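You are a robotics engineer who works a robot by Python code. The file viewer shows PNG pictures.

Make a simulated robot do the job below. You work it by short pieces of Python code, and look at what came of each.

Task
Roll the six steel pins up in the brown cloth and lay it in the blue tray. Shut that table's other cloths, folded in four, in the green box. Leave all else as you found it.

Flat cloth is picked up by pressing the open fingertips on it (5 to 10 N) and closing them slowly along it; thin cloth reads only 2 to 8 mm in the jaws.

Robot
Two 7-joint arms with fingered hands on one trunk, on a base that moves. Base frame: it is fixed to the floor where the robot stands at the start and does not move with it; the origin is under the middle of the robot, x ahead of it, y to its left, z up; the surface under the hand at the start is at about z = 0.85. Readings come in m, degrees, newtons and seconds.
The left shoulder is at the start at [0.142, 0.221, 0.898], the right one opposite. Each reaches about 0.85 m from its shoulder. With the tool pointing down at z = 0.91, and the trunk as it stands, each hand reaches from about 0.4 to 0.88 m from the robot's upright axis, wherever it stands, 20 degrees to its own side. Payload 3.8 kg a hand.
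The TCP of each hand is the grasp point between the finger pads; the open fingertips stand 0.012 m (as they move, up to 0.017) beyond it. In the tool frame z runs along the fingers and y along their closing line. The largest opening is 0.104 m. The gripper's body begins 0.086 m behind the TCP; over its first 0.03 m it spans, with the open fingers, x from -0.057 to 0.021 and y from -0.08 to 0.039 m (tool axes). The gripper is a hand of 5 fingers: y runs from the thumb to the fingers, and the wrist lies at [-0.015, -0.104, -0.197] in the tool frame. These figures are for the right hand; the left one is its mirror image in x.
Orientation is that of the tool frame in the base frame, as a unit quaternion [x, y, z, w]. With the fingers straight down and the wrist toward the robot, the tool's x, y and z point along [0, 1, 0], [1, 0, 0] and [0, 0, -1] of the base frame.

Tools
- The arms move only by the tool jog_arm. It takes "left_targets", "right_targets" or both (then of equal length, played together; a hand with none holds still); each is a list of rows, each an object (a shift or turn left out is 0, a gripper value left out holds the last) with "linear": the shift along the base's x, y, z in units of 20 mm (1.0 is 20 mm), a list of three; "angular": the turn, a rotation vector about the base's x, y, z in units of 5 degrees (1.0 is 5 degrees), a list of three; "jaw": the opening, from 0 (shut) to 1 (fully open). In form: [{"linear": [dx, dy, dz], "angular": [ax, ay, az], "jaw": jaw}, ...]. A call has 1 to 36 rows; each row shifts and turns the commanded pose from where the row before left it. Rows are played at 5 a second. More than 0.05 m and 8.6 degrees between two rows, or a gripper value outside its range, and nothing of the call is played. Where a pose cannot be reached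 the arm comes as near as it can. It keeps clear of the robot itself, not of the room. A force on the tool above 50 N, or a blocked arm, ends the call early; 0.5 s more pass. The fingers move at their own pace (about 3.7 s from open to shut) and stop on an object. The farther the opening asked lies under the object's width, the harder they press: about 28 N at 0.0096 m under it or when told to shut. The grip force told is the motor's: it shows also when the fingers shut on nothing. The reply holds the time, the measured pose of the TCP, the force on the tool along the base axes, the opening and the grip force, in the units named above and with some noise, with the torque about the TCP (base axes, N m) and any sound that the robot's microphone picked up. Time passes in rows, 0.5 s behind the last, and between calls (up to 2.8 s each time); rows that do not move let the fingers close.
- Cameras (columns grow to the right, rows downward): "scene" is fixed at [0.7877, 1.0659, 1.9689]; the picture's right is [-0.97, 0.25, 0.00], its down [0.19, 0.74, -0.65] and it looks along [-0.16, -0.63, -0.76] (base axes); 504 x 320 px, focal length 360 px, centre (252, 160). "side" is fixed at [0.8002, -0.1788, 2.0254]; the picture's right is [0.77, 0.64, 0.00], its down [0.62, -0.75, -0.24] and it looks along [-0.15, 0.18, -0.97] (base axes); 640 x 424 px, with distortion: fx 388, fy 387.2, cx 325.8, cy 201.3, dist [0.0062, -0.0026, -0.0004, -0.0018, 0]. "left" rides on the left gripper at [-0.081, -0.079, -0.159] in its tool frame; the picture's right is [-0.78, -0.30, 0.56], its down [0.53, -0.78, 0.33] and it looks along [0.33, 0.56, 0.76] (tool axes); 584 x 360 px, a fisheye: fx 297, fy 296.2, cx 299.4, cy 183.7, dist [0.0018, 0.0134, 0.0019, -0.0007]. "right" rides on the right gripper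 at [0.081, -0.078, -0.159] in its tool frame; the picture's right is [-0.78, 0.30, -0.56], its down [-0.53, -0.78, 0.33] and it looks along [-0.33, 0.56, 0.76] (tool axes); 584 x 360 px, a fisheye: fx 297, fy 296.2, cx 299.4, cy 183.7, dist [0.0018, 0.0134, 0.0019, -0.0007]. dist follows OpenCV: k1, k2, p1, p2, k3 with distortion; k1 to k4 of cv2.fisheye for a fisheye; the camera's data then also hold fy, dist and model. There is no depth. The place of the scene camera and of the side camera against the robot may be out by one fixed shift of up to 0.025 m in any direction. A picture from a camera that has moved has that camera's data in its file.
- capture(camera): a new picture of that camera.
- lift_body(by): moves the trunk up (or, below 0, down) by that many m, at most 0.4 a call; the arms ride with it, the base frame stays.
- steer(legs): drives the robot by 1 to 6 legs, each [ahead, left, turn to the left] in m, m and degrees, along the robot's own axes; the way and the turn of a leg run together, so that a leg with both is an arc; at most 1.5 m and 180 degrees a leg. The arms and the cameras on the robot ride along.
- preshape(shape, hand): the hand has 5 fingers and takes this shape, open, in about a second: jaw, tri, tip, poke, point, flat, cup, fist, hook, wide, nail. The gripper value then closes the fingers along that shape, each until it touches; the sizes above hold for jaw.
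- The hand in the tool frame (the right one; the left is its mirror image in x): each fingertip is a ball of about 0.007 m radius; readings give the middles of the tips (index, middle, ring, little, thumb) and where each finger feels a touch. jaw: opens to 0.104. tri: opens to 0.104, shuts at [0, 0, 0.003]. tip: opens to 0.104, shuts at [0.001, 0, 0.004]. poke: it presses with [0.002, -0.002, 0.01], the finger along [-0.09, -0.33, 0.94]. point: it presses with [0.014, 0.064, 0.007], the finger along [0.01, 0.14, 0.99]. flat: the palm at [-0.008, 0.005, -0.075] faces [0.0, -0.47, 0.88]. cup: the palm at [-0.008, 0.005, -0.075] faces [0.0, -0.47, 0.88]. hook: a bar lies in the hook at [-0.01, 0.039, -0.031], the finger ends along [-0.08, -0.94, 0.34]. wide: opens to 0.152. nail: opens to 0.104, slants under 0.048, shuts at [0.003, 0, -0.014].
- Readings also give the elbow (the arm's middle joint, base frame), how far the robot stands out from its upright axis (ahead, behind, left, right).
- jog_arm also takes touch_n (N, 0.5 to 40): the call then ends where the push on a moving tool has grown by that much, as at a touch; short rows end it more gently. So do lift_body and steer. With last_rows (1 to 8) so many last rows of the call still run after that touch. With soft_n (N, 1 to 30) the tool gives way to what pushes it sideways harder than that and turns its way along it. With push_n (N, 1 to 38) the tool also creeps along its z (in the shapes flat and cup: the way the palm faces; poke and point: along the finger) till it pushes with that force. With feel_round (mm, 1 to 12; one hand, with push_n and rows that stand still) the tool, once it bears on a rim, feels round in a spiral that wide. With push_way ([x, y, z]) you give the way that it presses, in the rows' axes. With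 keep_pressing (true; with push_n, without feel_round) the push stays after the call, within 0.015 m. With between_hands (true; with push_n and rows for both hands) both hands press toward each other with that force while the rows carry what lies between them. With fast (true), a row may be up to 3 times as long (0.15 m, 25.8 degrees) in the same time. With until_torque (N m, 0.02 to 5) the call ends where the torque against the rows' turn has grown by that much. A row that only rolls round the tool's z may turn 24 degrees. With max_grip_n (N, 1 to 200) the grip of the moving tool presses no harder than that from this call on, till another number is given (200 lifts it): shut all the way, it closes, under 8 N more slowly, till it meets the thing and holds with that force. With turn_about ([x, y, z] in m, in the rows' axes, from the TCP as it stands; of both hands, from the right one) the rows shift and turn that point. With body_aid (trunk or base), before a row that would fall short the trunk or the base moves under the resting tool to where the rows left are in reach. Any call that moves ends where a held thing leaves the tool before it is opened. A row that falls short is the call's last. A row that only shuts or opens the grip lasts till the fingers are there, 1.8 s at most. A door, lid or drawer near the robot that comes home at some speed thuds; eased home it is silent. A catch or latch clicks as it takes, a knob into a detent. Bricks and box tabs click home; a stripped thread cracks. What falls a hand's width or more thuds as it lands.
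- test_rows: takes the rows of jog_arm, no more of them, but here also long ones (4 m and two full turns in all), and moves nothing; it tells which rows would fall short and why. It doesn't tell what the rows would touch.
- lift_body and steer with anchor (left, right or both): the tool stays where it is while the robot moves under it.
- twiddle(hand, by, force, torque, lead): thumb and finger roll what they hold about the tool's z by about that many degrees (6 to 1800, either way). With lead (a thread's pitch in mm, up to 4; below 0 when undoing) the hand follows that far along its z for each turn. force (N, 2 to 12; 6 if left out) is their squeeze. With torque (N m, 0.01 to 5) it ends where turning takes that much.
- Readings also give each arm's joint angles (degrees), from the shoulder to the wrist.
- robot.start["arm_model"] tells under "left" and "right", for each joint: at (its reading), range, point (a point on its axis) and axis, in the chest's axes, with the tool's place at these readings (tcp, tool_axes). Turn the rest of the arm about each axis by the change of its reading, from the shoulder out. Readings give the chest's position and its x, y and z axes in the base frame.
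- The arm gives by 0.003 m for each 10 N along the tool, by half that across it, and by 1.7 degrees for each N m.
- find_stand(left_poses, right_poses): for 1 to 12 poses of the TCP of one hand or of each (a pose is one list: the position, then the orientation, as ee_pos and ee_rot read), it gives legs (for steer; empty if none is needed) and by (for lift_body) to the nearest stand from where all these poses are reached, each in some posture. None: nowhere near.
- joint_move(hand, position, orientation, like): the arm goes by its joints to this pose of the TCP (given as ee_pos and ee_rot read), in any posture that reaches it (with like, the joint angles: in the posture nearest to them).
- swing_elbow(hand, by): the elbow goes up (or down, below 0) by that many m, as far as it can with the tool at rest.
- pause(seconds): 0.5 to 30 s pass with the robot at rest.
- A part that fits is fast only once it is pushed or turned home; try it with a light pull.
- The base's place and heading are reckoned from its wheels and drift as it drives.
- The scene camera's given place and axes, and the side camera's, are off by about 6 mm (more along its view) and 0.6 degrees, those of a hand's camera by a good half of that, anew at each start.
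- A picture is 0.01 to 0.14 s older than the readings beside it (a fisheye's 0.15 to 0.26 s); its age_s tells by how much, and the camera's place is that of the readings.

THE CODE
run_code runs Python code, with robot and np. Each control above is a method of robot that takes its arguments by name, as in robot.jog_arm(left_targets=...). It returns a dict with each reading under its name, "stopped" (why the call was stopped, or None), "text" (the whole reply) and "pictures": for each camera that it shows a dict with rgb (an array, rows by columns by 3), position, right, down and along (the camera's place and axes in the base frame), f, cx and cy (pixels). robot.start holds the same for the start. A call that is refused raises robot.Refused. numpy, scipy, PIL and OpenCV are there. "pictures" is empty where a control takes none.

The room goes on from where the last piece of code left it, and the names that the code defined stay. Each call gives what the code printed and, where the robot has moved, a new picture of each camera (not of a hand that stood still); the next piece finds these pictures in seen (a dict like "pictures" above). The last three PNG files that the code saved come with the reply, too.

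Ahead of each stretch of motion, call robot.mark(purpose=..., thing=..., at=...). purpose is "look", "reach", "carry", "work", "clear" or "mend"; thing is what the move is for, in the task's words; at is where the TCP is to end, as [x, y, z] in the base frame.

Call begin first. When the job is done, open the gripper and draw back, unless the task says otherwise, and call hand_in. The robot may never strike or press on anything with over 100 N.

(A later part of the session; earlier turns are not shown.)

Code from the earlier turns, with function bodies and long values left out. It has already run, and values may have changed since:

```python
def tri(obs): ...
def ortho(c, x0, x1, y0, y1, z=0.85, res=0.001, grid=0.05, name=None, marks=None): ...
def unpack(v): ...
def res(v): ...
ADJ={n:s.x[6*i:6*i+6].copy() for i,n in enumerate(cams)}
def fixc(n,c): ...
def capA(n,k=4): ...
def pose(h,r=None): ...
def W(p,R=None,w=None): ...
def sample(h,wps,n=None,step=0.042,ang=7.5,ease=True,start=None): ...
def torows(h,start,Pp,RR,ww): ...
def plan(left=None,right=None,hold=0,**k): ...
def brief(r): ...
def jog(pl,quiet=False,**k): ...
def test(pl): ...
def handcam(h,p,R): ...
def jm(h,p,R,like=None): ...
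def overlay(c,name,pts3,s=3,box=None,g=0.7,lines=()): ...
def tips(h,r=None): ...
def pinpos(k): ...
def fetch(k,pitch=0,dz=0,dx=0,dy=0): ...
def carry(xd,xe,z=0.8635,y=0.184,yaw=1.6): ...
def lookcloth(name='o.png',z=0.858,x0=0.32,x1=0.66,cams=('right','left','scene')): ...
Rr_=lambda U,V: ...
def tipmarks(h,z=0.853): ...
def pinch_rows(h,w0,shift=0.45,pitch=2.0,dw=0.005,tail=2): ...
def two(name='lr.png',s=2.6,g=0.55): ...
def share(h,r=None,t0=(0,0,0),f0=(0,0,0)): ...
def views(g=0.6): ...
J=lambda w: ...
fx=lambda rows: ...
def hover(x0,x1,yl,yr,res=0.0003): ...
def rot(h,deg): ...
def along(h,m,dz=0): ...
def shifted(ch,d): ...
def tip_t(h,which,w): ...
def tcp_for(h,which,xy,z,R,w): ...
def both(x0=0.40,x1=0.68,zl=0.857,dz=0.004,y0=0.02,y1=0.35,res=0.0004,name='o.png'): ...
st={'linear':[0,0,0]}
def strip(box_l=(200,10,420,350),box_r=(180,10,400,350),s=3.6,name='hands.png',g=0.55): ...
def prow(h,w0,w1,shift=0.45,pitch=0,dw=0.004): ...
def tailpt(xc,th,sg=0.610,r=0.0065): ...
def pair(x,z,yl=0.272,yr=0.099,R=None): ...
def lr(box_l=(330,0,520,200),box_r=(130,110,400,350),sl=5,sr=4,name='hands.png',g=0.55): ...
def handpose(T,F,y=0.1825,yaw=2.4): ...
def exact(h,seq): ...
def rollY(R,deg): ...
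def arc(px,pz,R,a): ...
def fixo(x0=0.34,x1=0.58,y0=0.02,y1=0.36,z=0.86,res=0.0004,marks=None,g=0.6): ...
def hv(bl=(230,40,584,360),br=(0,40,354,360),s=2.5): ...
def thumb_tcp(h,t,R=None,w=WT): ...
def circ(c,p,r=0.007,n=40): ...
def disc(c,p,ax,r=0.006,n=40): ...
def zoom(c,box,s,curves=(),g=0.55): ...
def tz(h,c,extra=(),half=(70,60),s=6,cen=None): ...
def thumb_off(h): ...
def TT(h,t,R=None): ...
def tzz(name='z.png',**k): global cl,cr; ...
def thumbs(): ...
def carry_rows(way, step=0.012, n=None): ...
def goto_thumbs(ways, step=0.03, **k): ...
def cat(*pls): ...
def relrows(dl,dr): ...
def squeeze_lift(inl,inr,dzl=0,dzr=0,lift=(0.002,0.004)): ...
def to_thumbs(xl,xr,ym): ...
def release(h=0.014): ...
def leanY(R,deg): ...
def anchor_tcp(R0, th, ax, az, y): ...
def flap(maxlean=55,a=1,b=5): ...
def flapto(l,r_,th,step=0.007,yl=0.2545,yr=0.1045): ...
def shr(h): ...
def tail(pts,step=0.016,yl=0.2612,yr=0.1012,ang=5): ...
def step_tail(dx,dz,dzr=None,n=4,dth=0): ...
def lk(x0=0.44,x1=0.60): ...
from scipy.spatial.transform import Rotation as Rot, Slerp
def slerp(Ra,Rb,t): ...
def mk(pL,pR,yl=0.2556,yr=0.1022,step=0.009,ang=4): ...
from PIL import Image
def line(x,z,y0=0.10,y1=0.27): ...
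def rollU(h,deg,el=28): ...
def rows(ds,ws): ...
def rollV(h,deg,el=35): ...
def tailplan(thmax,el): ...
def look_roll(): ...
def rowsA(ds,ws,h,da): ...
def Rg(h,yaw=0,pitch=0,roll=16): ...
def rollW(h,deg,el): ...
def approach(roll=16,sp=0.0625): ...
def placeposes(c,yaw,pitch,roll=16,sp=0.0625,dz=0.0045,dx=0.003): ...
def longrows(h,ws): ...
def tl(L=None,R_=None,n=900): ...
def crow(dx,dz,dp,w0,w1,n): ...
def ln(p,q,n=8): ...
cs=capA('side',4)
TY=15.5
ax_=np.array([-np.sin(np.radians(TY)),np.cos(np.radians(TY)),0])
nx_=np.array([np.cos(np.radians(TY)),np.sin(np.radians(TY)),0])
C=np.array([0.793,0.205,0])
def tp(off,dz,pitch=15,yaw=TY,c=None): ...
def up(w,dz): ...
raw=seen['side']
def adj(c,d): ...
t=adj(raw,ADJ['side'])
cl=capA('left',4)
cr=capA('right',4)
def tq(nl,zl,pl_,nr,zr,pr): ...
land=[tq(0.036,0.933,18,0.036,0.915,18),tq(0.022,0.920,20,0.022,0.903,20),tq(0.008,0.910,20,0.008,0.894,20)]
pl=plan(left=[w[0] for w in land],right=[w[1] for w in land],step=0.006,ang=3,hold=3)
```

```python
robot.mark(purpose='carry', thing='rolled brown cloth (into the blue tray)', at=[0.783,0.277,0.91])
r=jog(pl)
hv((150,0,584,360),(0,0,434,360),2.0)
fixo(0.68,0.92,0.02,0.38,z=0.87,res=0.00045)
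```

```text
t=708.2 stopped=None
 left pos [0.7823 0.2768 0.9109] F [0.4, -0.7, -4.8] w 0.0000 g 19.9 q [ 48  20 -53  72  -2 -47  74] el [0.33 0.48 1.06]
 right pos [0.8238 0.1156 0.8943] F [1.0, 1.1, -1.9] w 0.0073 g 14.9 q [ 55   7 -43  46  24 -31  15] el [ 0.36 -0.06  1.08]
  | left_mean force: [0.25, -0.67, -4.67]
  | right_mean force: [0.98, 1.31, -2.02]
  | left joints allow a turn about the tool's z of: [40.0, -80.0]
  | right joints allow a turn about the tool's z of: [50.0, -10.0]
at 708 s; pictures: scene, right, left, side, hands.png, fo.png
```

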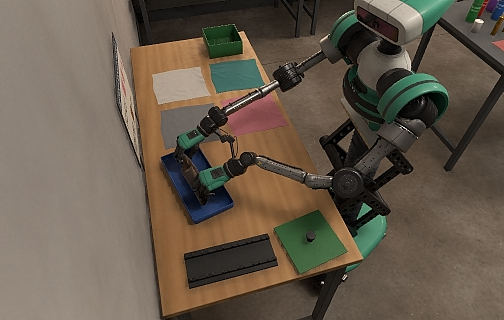

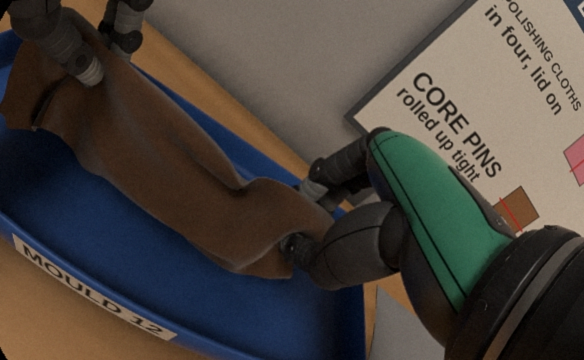

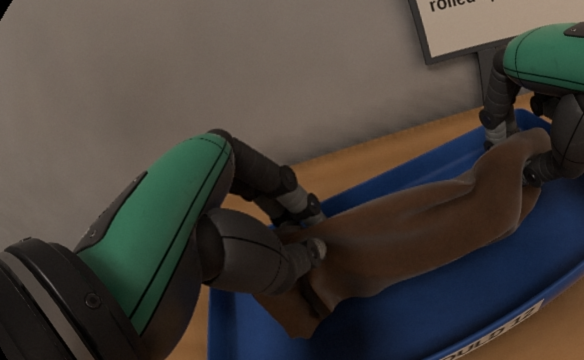

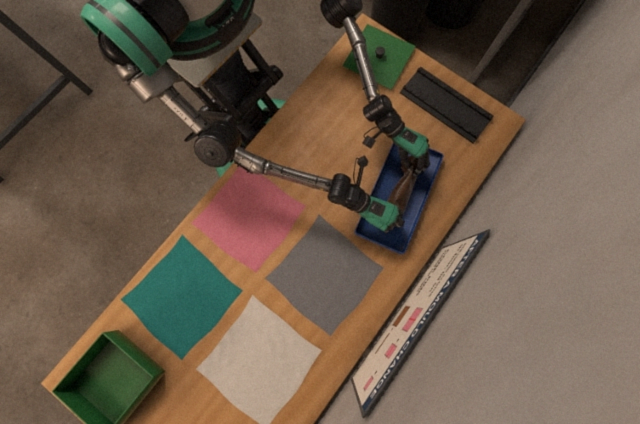

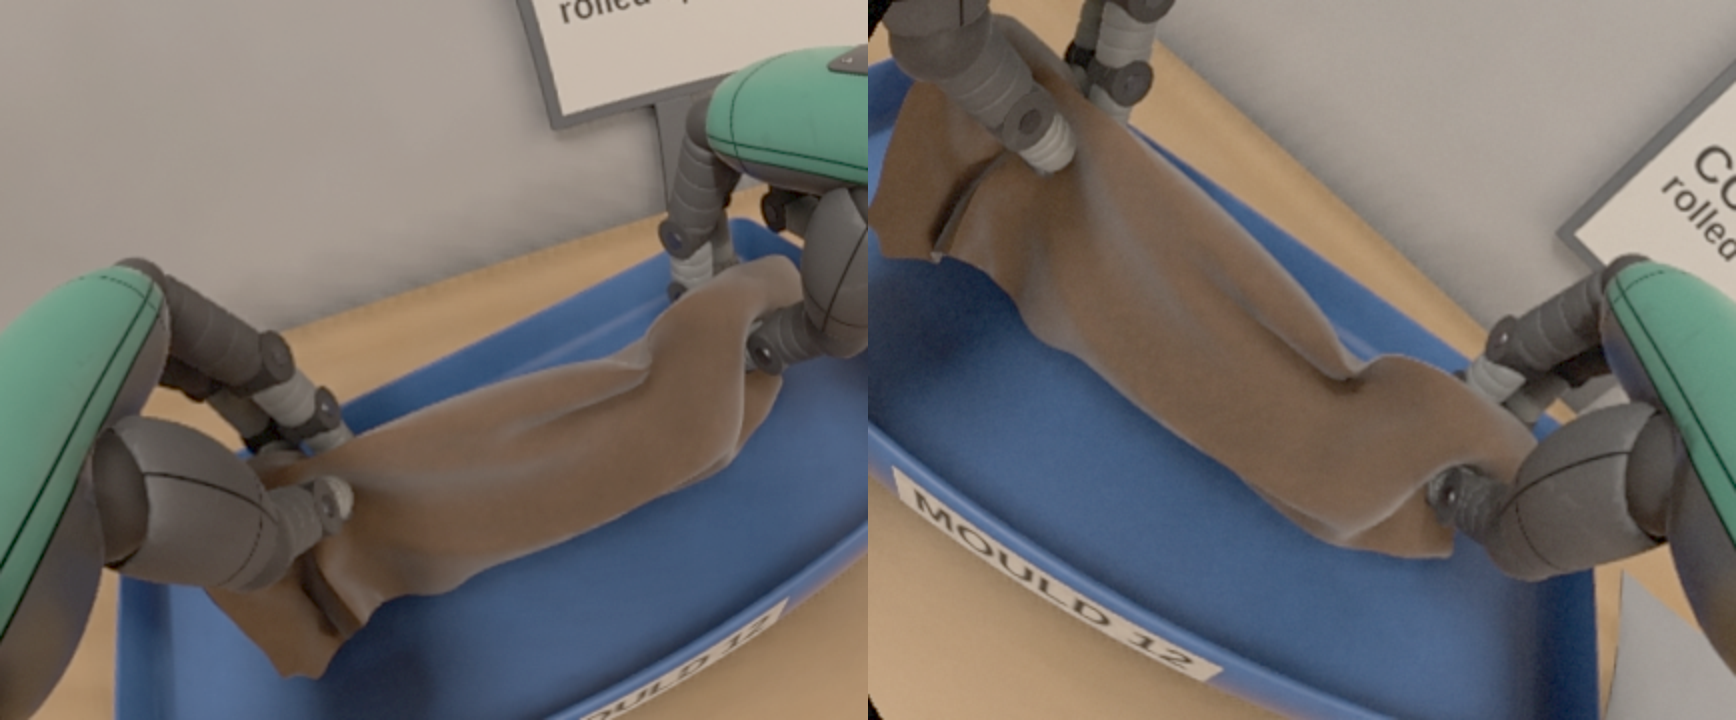

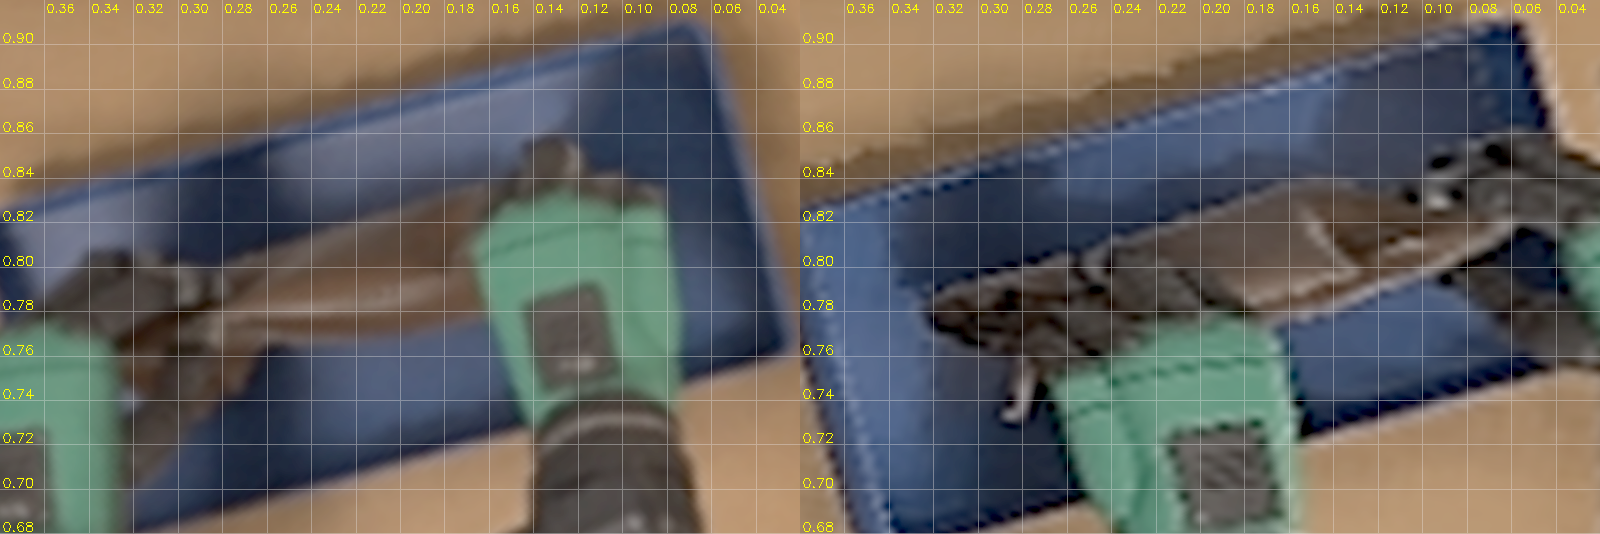

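```python
land=[tq(-0.002,0.903,22,0.002,0.891,22),tq(-0.014,0.896,25,-0.005,0.888,24)]
pl=plan(left=[w[0] for w in land],right=[w[1] for w in land],step=0.005,ang=3,hold=3)
r=jog(pl)
hv((150,0,584,360),(0,0,434,360),2.0)
fixo(0.68,0.92,0.02,0.38,z=0.87,res=0.00045)
```

```text
t=711.1 stopped=None
 left pos [0.7621 0.2709 0.8968] F [0.9, -0.3, -1.4] w 0.0000 g 19.8 q [ 42  21 -53  77 -14 -47  82] el [0.31 0.48 1.04]
 right pos [0.8113 0.1123 0.8881] F [1.1, 0.9, 0.0] w 0.0073 g 14.8 q [ 49  10 -43  54  16 -27  23] el [ 0.34 -0.07  1.06]
  | left_mean force: [0.9, -0.21, -1.02]
  | right_mean force: [1.33, 1.0, -0.15]
  | left joints allow a turn about the tool's z of: [120.0, -100.0]
  | right joints allow a turn about the tool's z of: [70.0, -10.0]
at 711 s; pictures: scene, right, left, side, hands.png, fo.png
```

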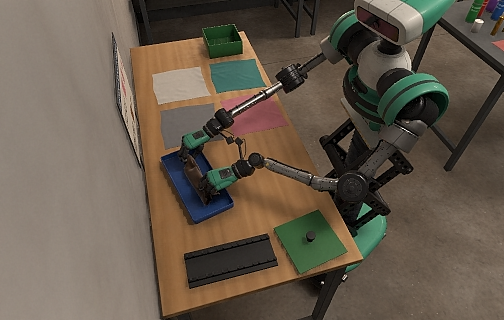

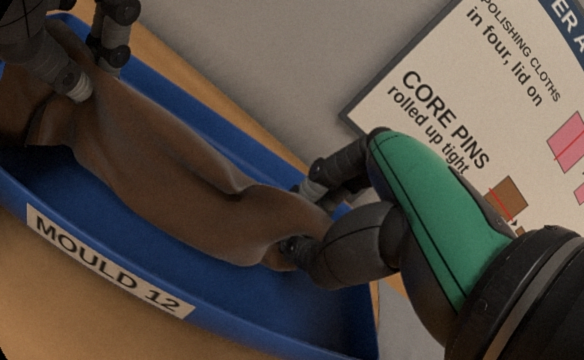

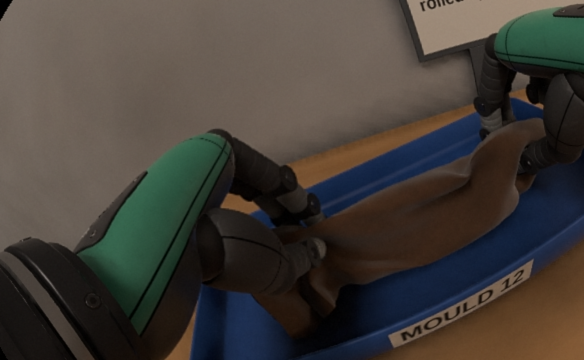

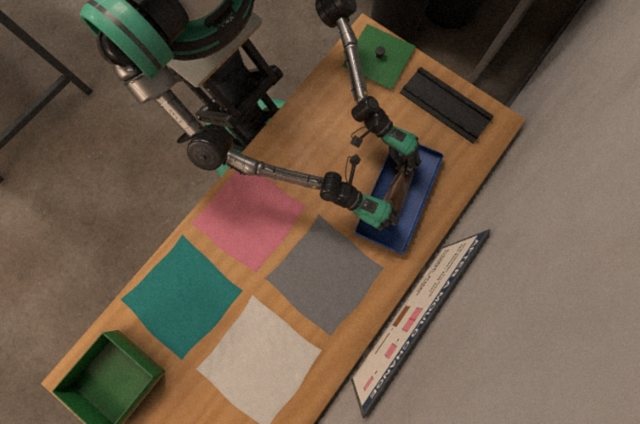

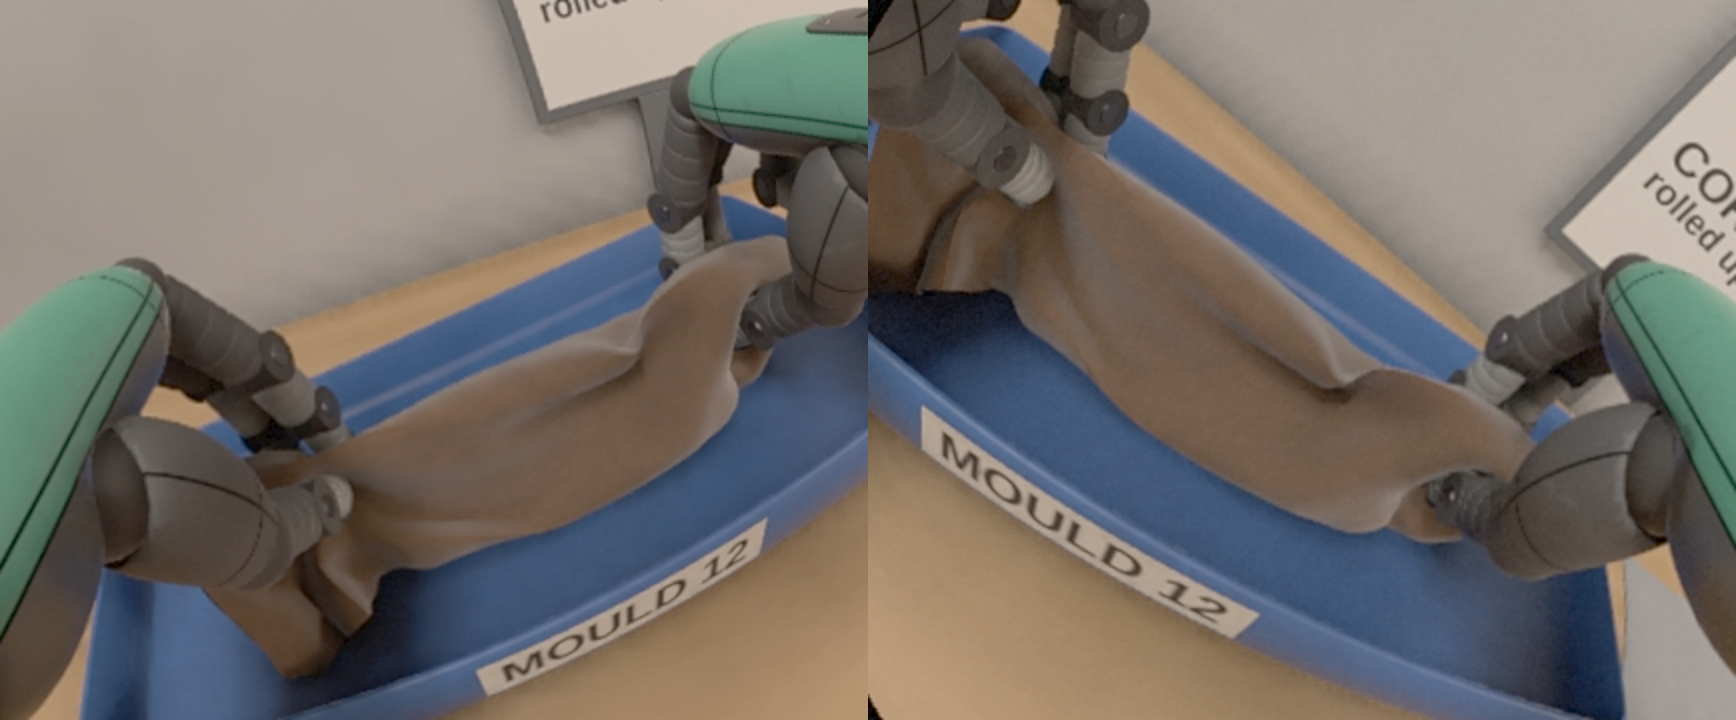

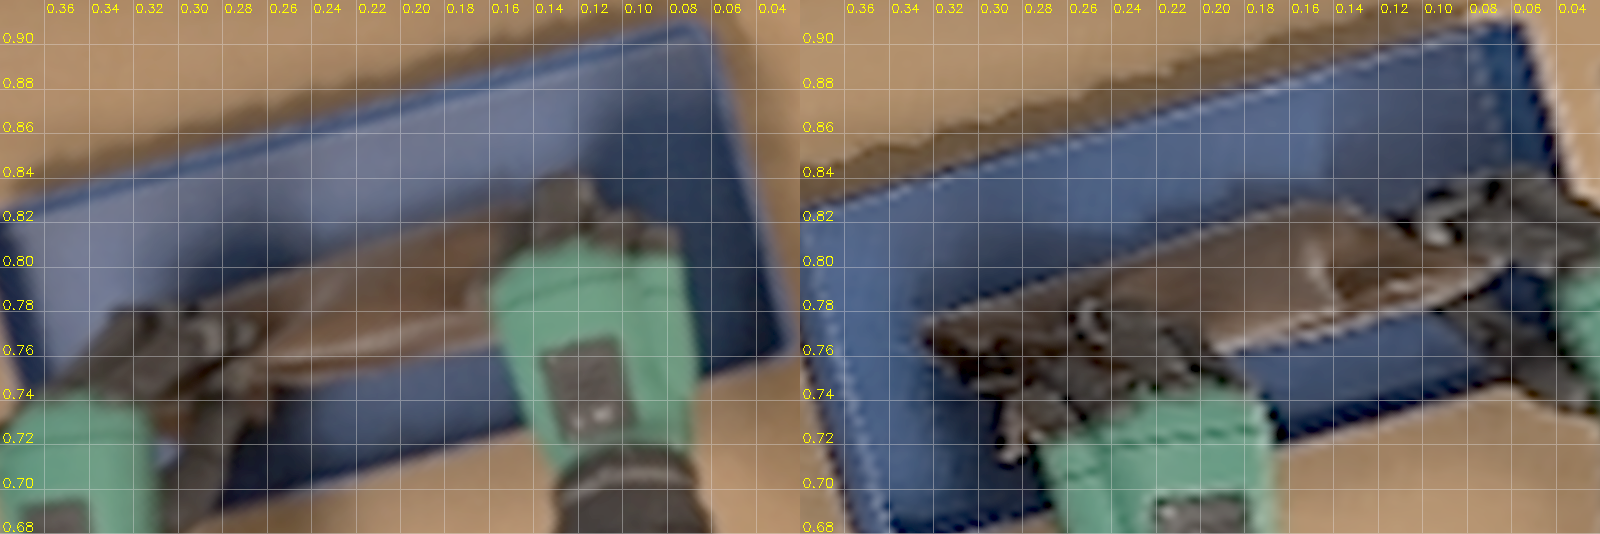

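```python
land=[tq(-0.025,0.891,20,-0.012,0.886,24),tq(-0.036,0.887,14,-0.019,0.885,22)]
pl=plan(left=[w[0] for w in land],right=[w[1] for w in land],step=0.004,ang=3,hold=3)
r=jog(pl)
hv((150,0,584,360),(0,0,434,360),2.0)
fixo(0.68,0.92,0.02,0.38,z=0.87,res=0.00045)
```

```text
t=713.7 stopped=None
 left pos [0.7408 0.266  0.8889] F [0.8, 0.5, 2.1] w 0.0000 g 19.5 q [ 43  22 -52  79   1 -53  73] el [0.31 0.49 1.05]
 right pos [0.7973 0.1101 0.885 ] F [1.4, 0.8, -0.1] w 0.0073 g 14.7 q [ 48  12 -43  58  18 -31  22] el [ 0.33 -0.08  1.06]
  | left_mean force: [1.27, -0.01, 2.15]
  | left_touch: [-, [0.0076, 0.0088, 0.0119], -, -, -]
  | right_mean force: [1.48, 0.87, -0.22]
  | left joints allow a turn about the tool's z of: [50.0, -90.0]
  | right joints allow a turn about the tool's z of: [70.0, -10.0]
at 714 s; pictures: scene, right, left, side, hands.png, fo.png
```

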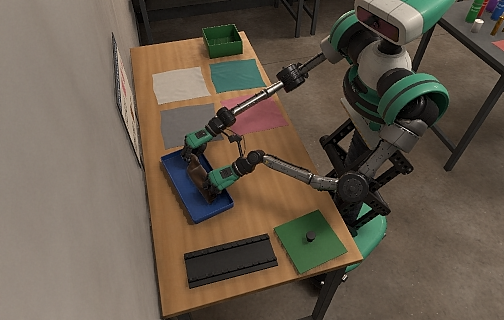

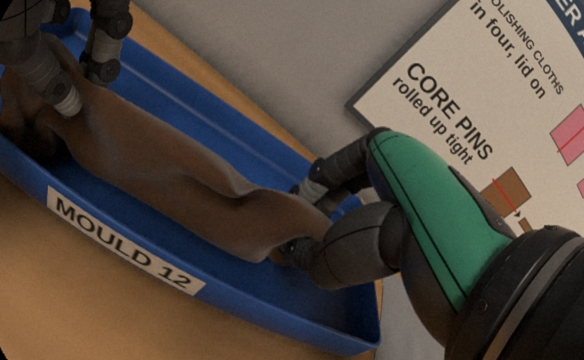

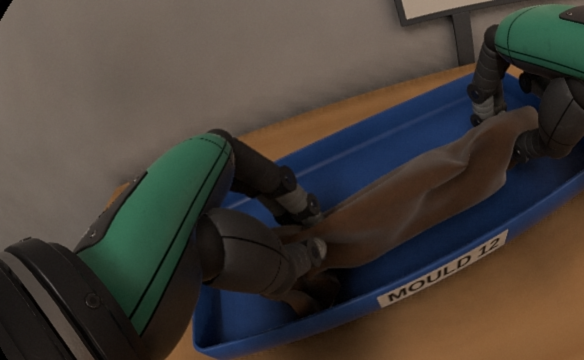

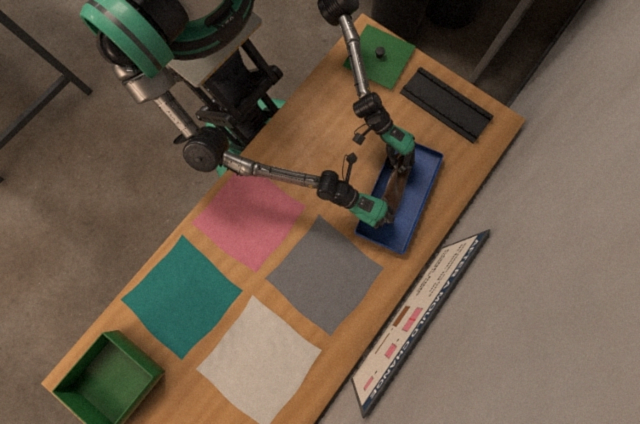

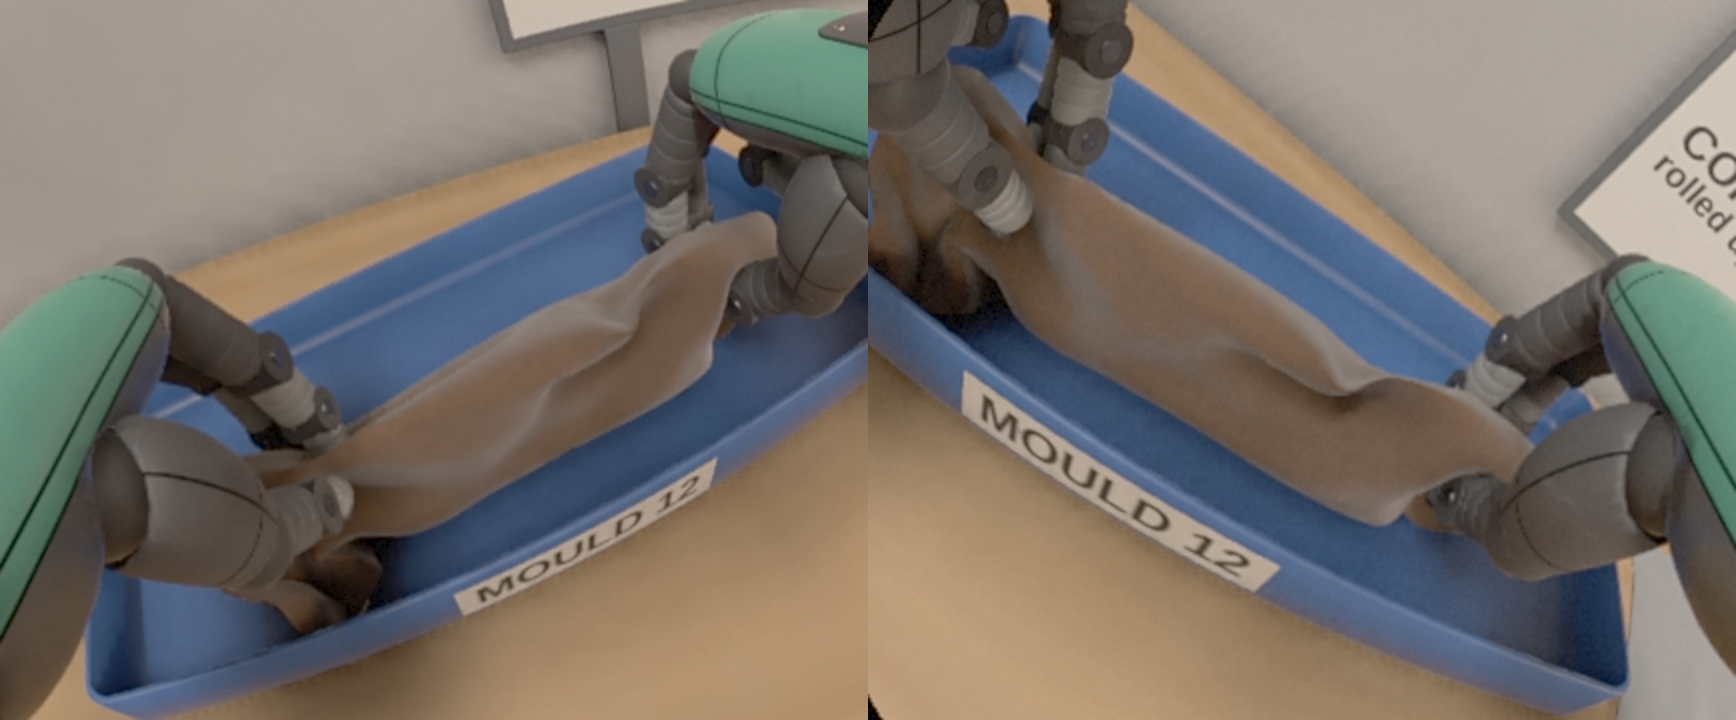

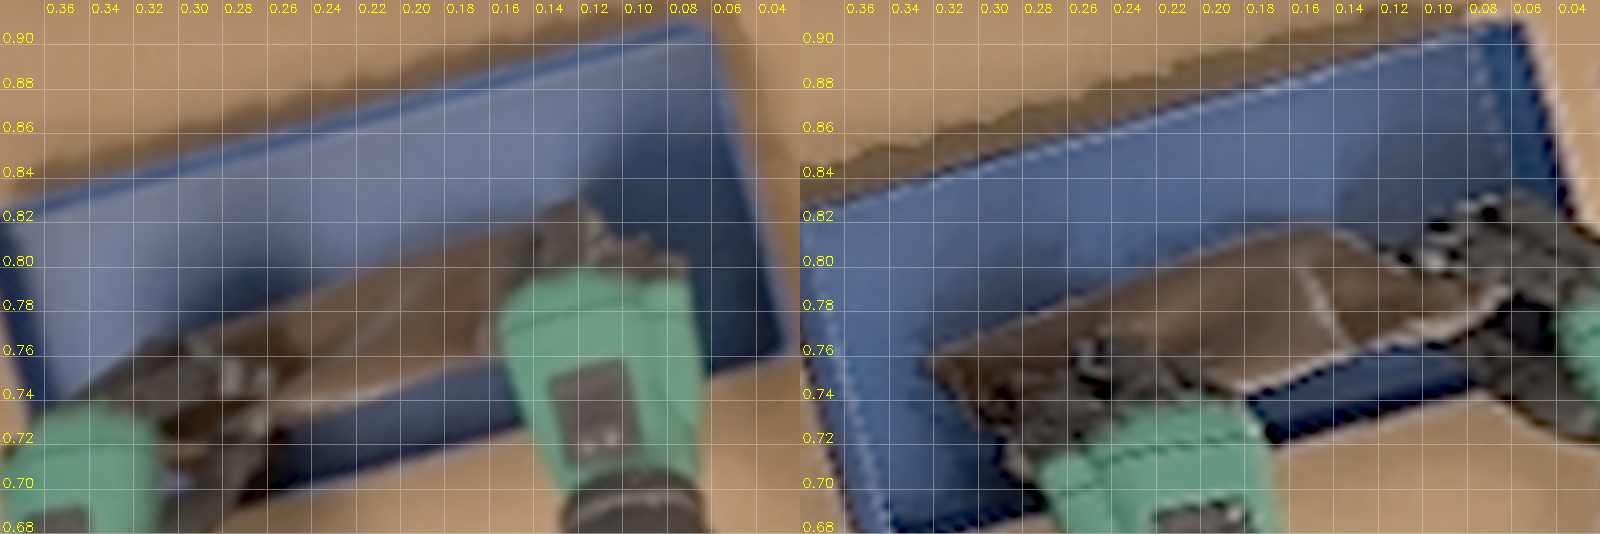

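```python
robot.mark(purpose='clear', thing='rolled brown cloth', at=[0.735,0.275,0.95])
def Wl(a,n,z,p,w): return W(C+a*ax_+n*nx_+[0,0,z],Rg('left',TY,2+p,16),w)
def Wr(a,n,z,p,w): return W(C+a*ax_+n*nx_+[0,0,z],Rg('right',TY,0.6+p,0),w)
r=jog(dict(left_targets=[dict(linear=[0,0,0.12]),dict(linear=[0,0,0.1]),st]),quiet=True)
print(r['left_force'],r.get('left_touch'))
r=jog(dict(left_targets=[dict(linear=[0,0,0.02],jaw=0.014/0.104),dict(linear=[0,0,0.05],jaw=0.02/0.104),dict(linear=[0,0,0.1],jaw=0.026/0.104)],
           right_targets=[dict(linear=[0.03,0,0],jaw=0.016/0.104),dict(linear=[0.06,0,0],jaw=0.022/0.104),dict(linear=[0.08,0,0.02],jaw=0.028/0.104)]),quiet=True)
L=[Wl(0.073,-0.033,0.906,12,0.036),Wl(0.076,-0.032,0.925,10,0.045),Wl(0.08,-0.04,0.955,10,0.045)]
R_=[Wr(-0.100,-0.012,0.889,14,0.045),Wr(-0.116,-0.009,0.900,10,0.056),Wr(-0.122,-0.02,0.955,10,0.056)]
pl=plan(left=L,right=R_,step=0.008,ang=3)
print(len(pl['left_targets']))
r=jog(pl)
hv((150,0,584,360),(0,0,434,360),2.0)
fixo(0.68,0.92,0.02,0.38,z=0.87,res=0.00045)
```

```text
[0.8, 0.5, -1.7] None
14
t=720.5 stopped=None
 left pos [0.7336 0.2716 0.9544] F [0.1, 0.0, 0.3] w 0.0430 g 0.1 q [ 48  25 -49  87  13 -64  67] el [0.33 0.5  1.07]
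 right pos [0.8065 0.0826 0.9551] F [0.8, 0.5, 0.0] w 0.0536 g 0.1 q [ 60  13 -43  56  33 -51  12] el [ 0.37 -0.09  1.11]
  | left joints allow a turn about the tool's z of: [120.0, -100.0]
  | right joints allow a turn about the tool's z of: [70.0, -40.0]
at 721 s; pictures: scene, right, left, side, hands.png, fo.png
```

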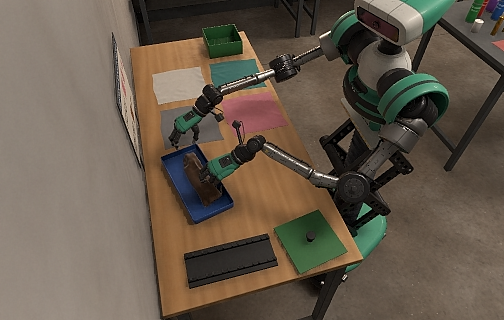

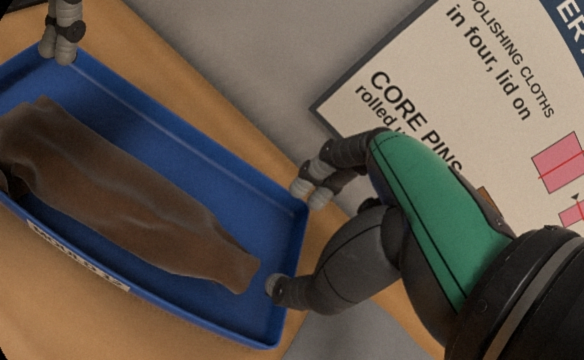

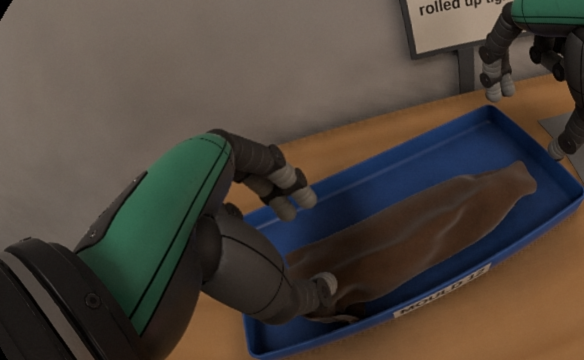

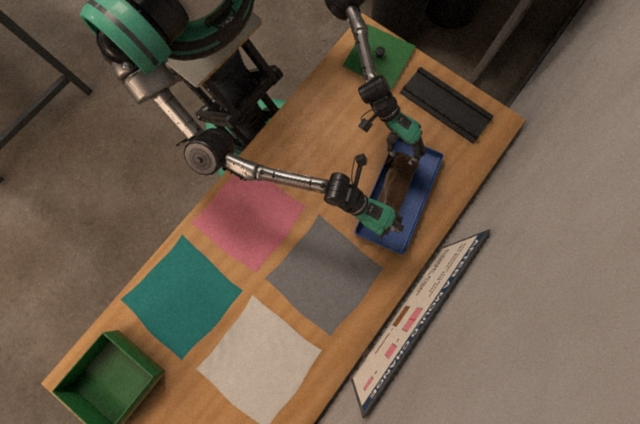

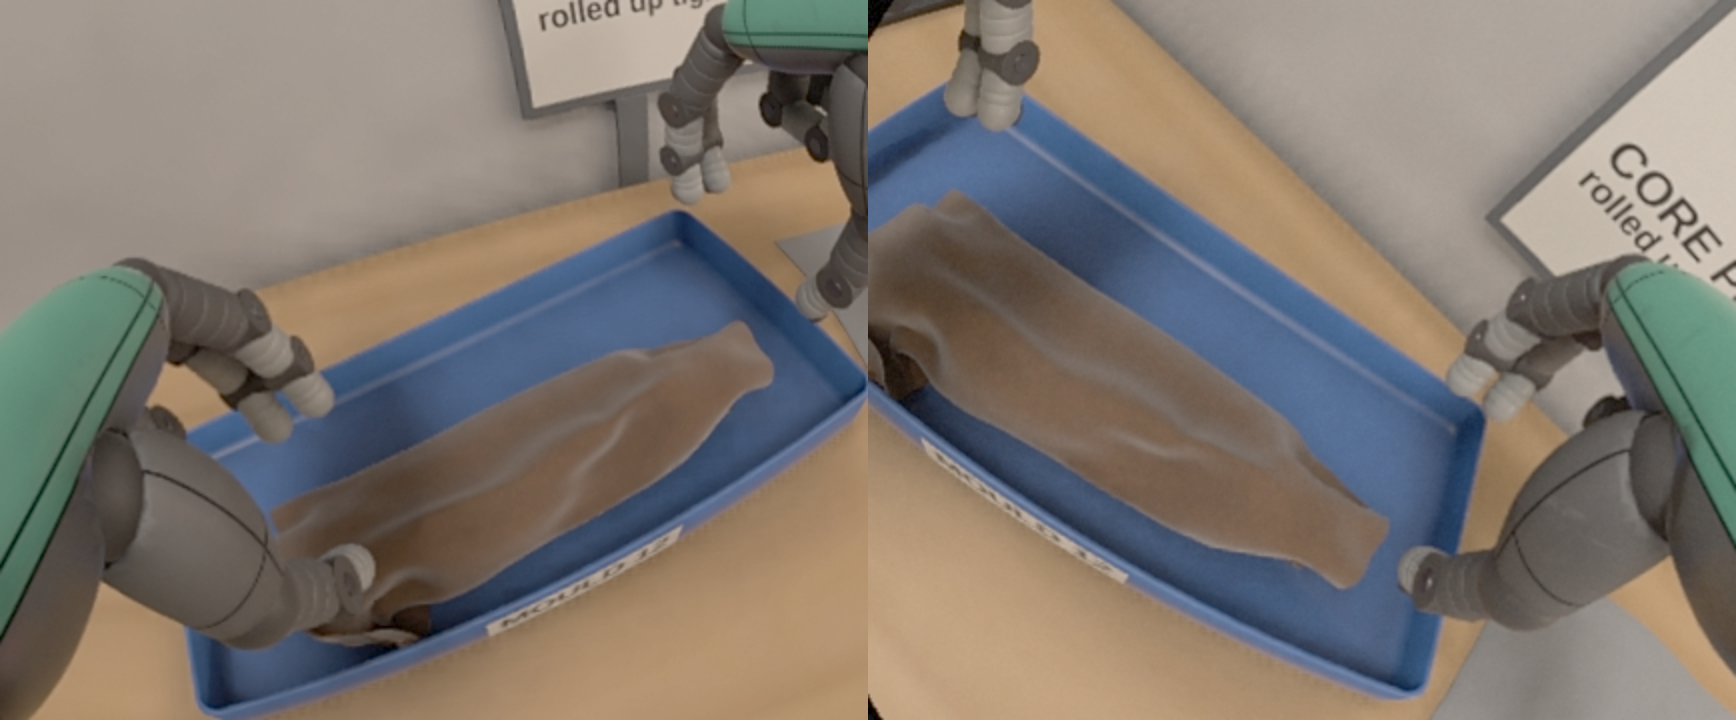

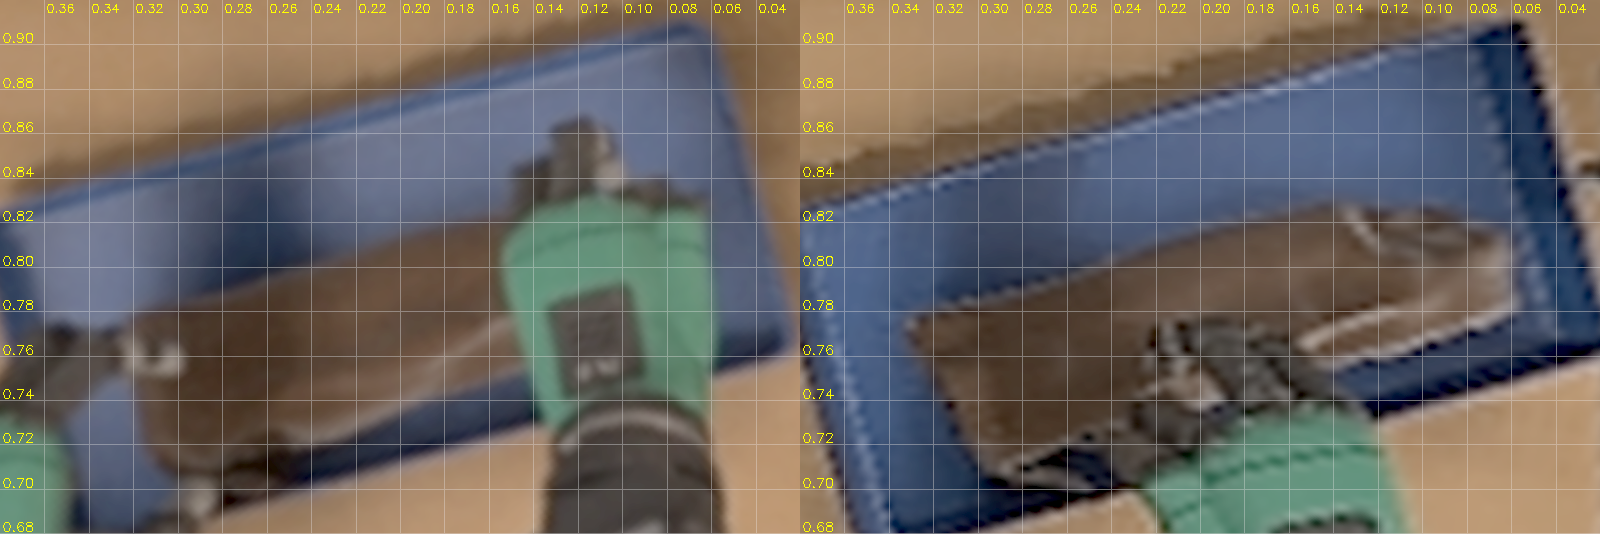

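```python
robot.mark(purpose='reach', thing='pink cloth (middles of its side edges)', at=[0.475,-0.034,0.862])
L=[W((0.62,0.28,0.955),Rg('left',8,6,7),0.038),W((0.470,0.277,0.925),Rg('left',4,0.8,0),0.036)]
R_=[W((0.66,0.075,0.957),Rg('right',9,5,0),0.042),W((0.486,0.071,0.930),Rg('right',4,0.8,0),0.036)]
pl=plan(left=L,right=R_,step=0.035,ang=6)
print(len(pl['left_targets']),robot.test_rows(**pl)['text'][:80])
r=jog(pl)
fixo(0.66,0.92,0.0,0.40,z=0.865,res=0.0005)
cs=capA('side',8); cc=capA('scene',8)
a=zoom(cs,(350,130,450,260),7); b=zoom(cc,(155,135,245,230),9.5)
im=Image.new('RGB',(1560,910)); im.paste(Image.fromarray(a),(0,0)); im.paste(Image.fromarray(b),(700,0)); im.save('z.png')
```

```text
11 every row is in reach
left fingertips at the last pose, as now bent (base frame)
t=723.3 stopped=None
 left pos [0.4697 0.2773 0.9254] F [0.8, 0.0, 0.3] w 0.0327 g 0.1 q [ 32  44 -58 134  13 -94  70] el [0.24 0.58 1.06]
 right pos [0.4855 0.0709 0.9301] F [0.7, 0.3, 0.2] w 0.0364 g 0.0 q [ 23  42 -45 133  15 -88  54] el [ 0.22 -0.22  1.04]
  | left joints allow a turn about the tool's z of: [250.0, -30.0]
  | right joints allow a turn about the tool's z of: [40.0, -240.0]
at 723 s; pictures: scene, right, left, side, fo.png, z.png
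```

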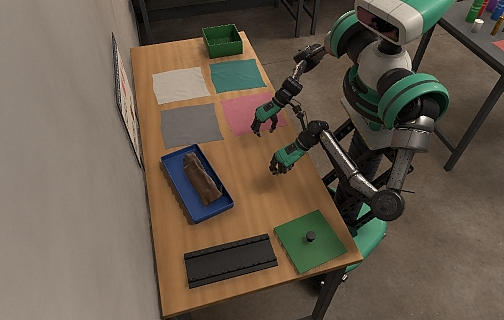

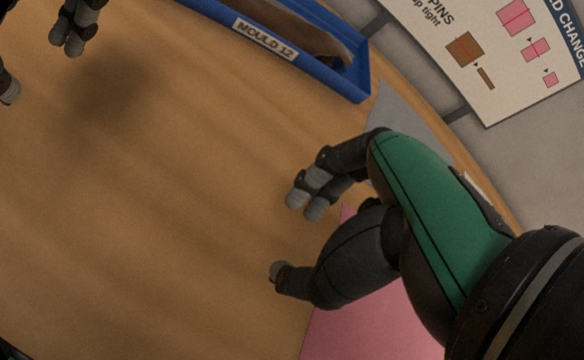

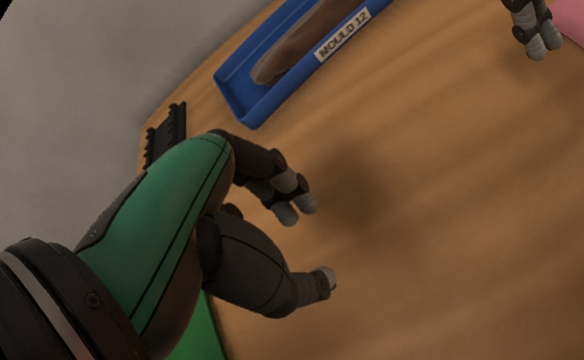

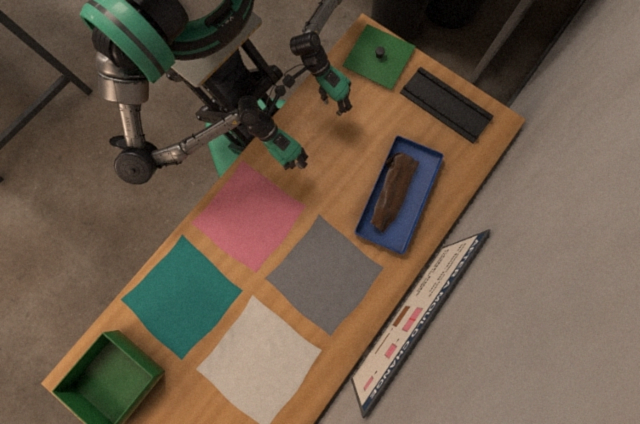

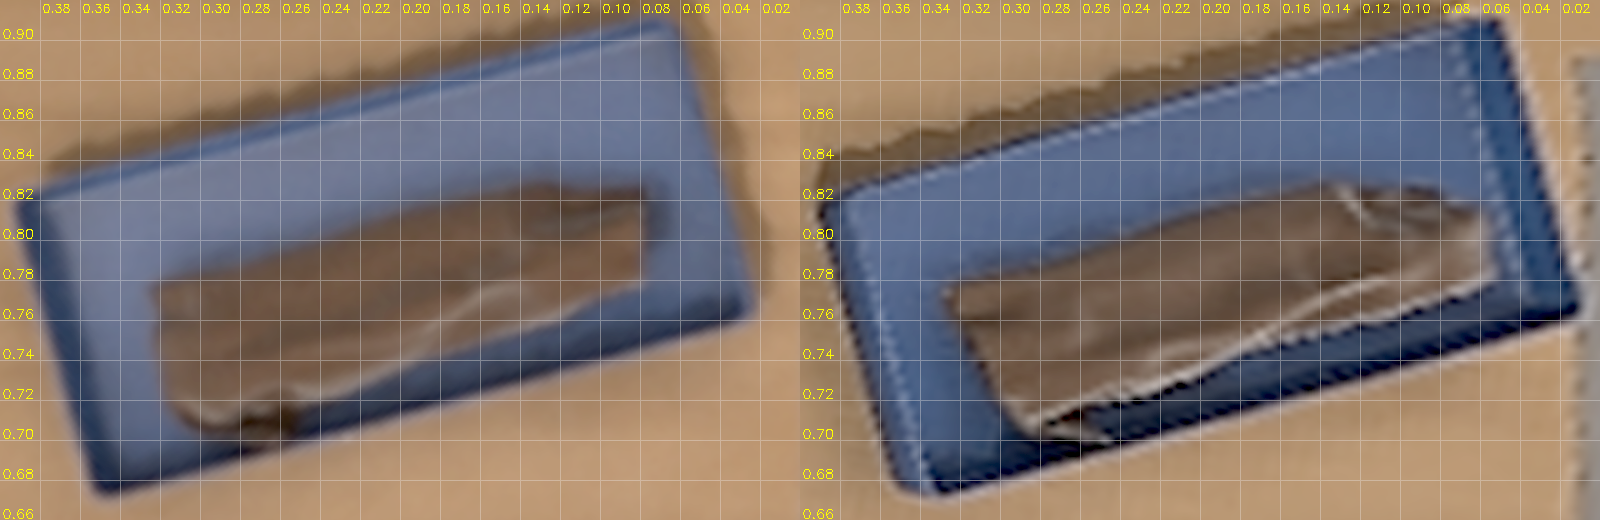

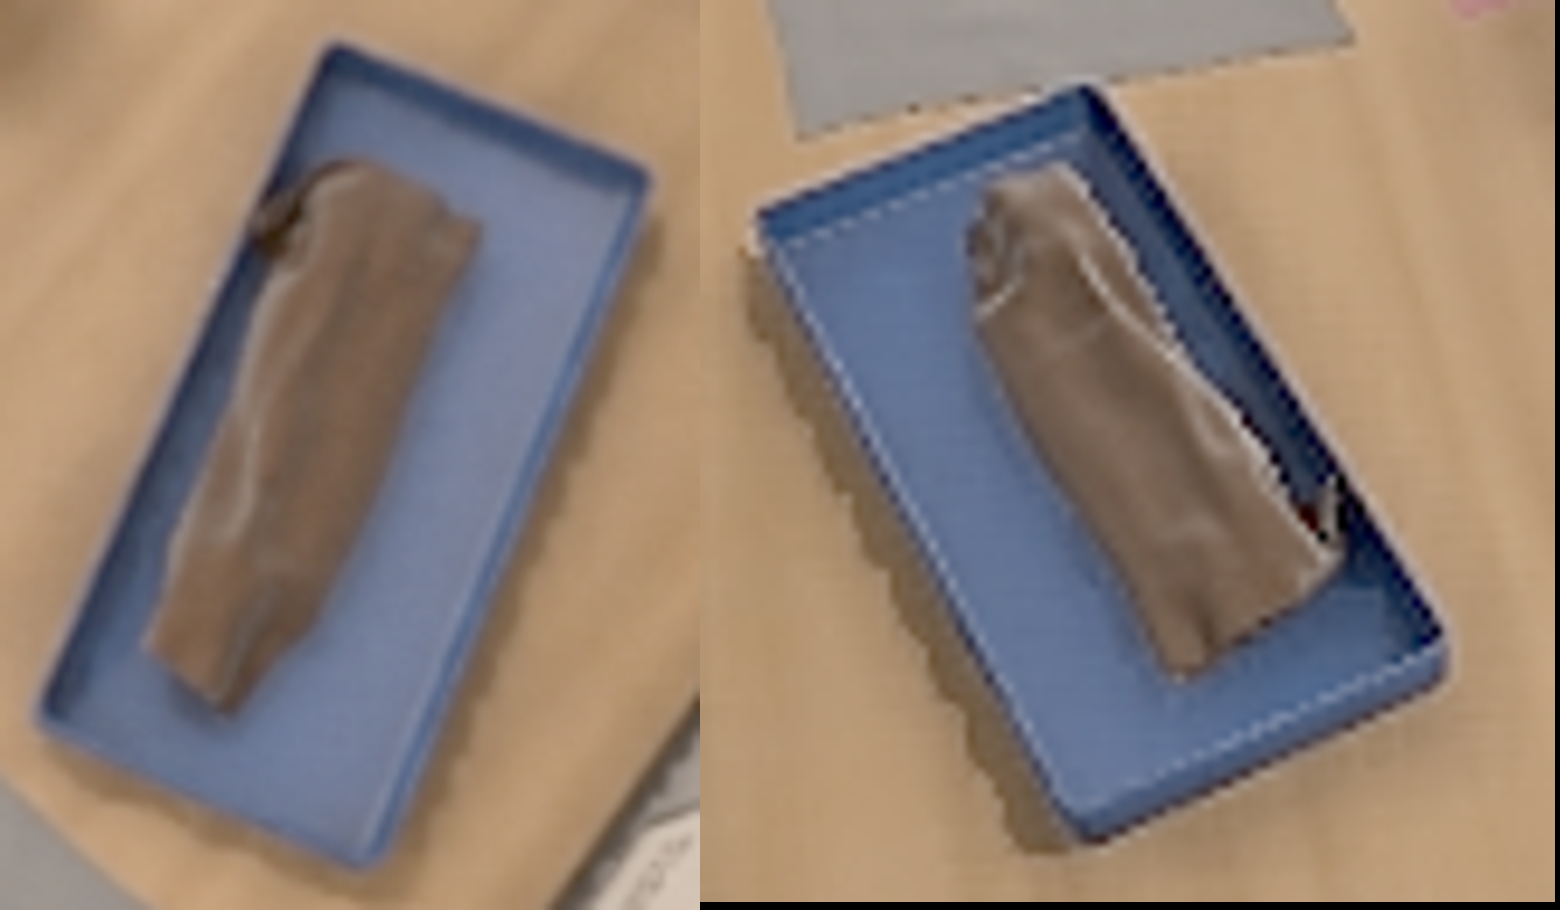

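```python
cs=capA('side',10); cc=capA('scene',10)
o1=np.array(ortho(cs,0.32,0.95,-0.86,0.04,z=0.852,res=0.0006,grid=0.05)); Image.fromarray(o1).save('a.png')
a=zoom(cs,(35,315,185,424),6,g=0.7); b=zoom(cc,(190,12,256,66),12,g=0.7)
im=Image.new('RGB',(1700,660)); im.paste(Image.fromarray(a),(0,0)); im.paste(Image.fromarray(b),(900,0)); im.save('z.png')
```

```text
at 723 s; pictures: a.png, z.png
```

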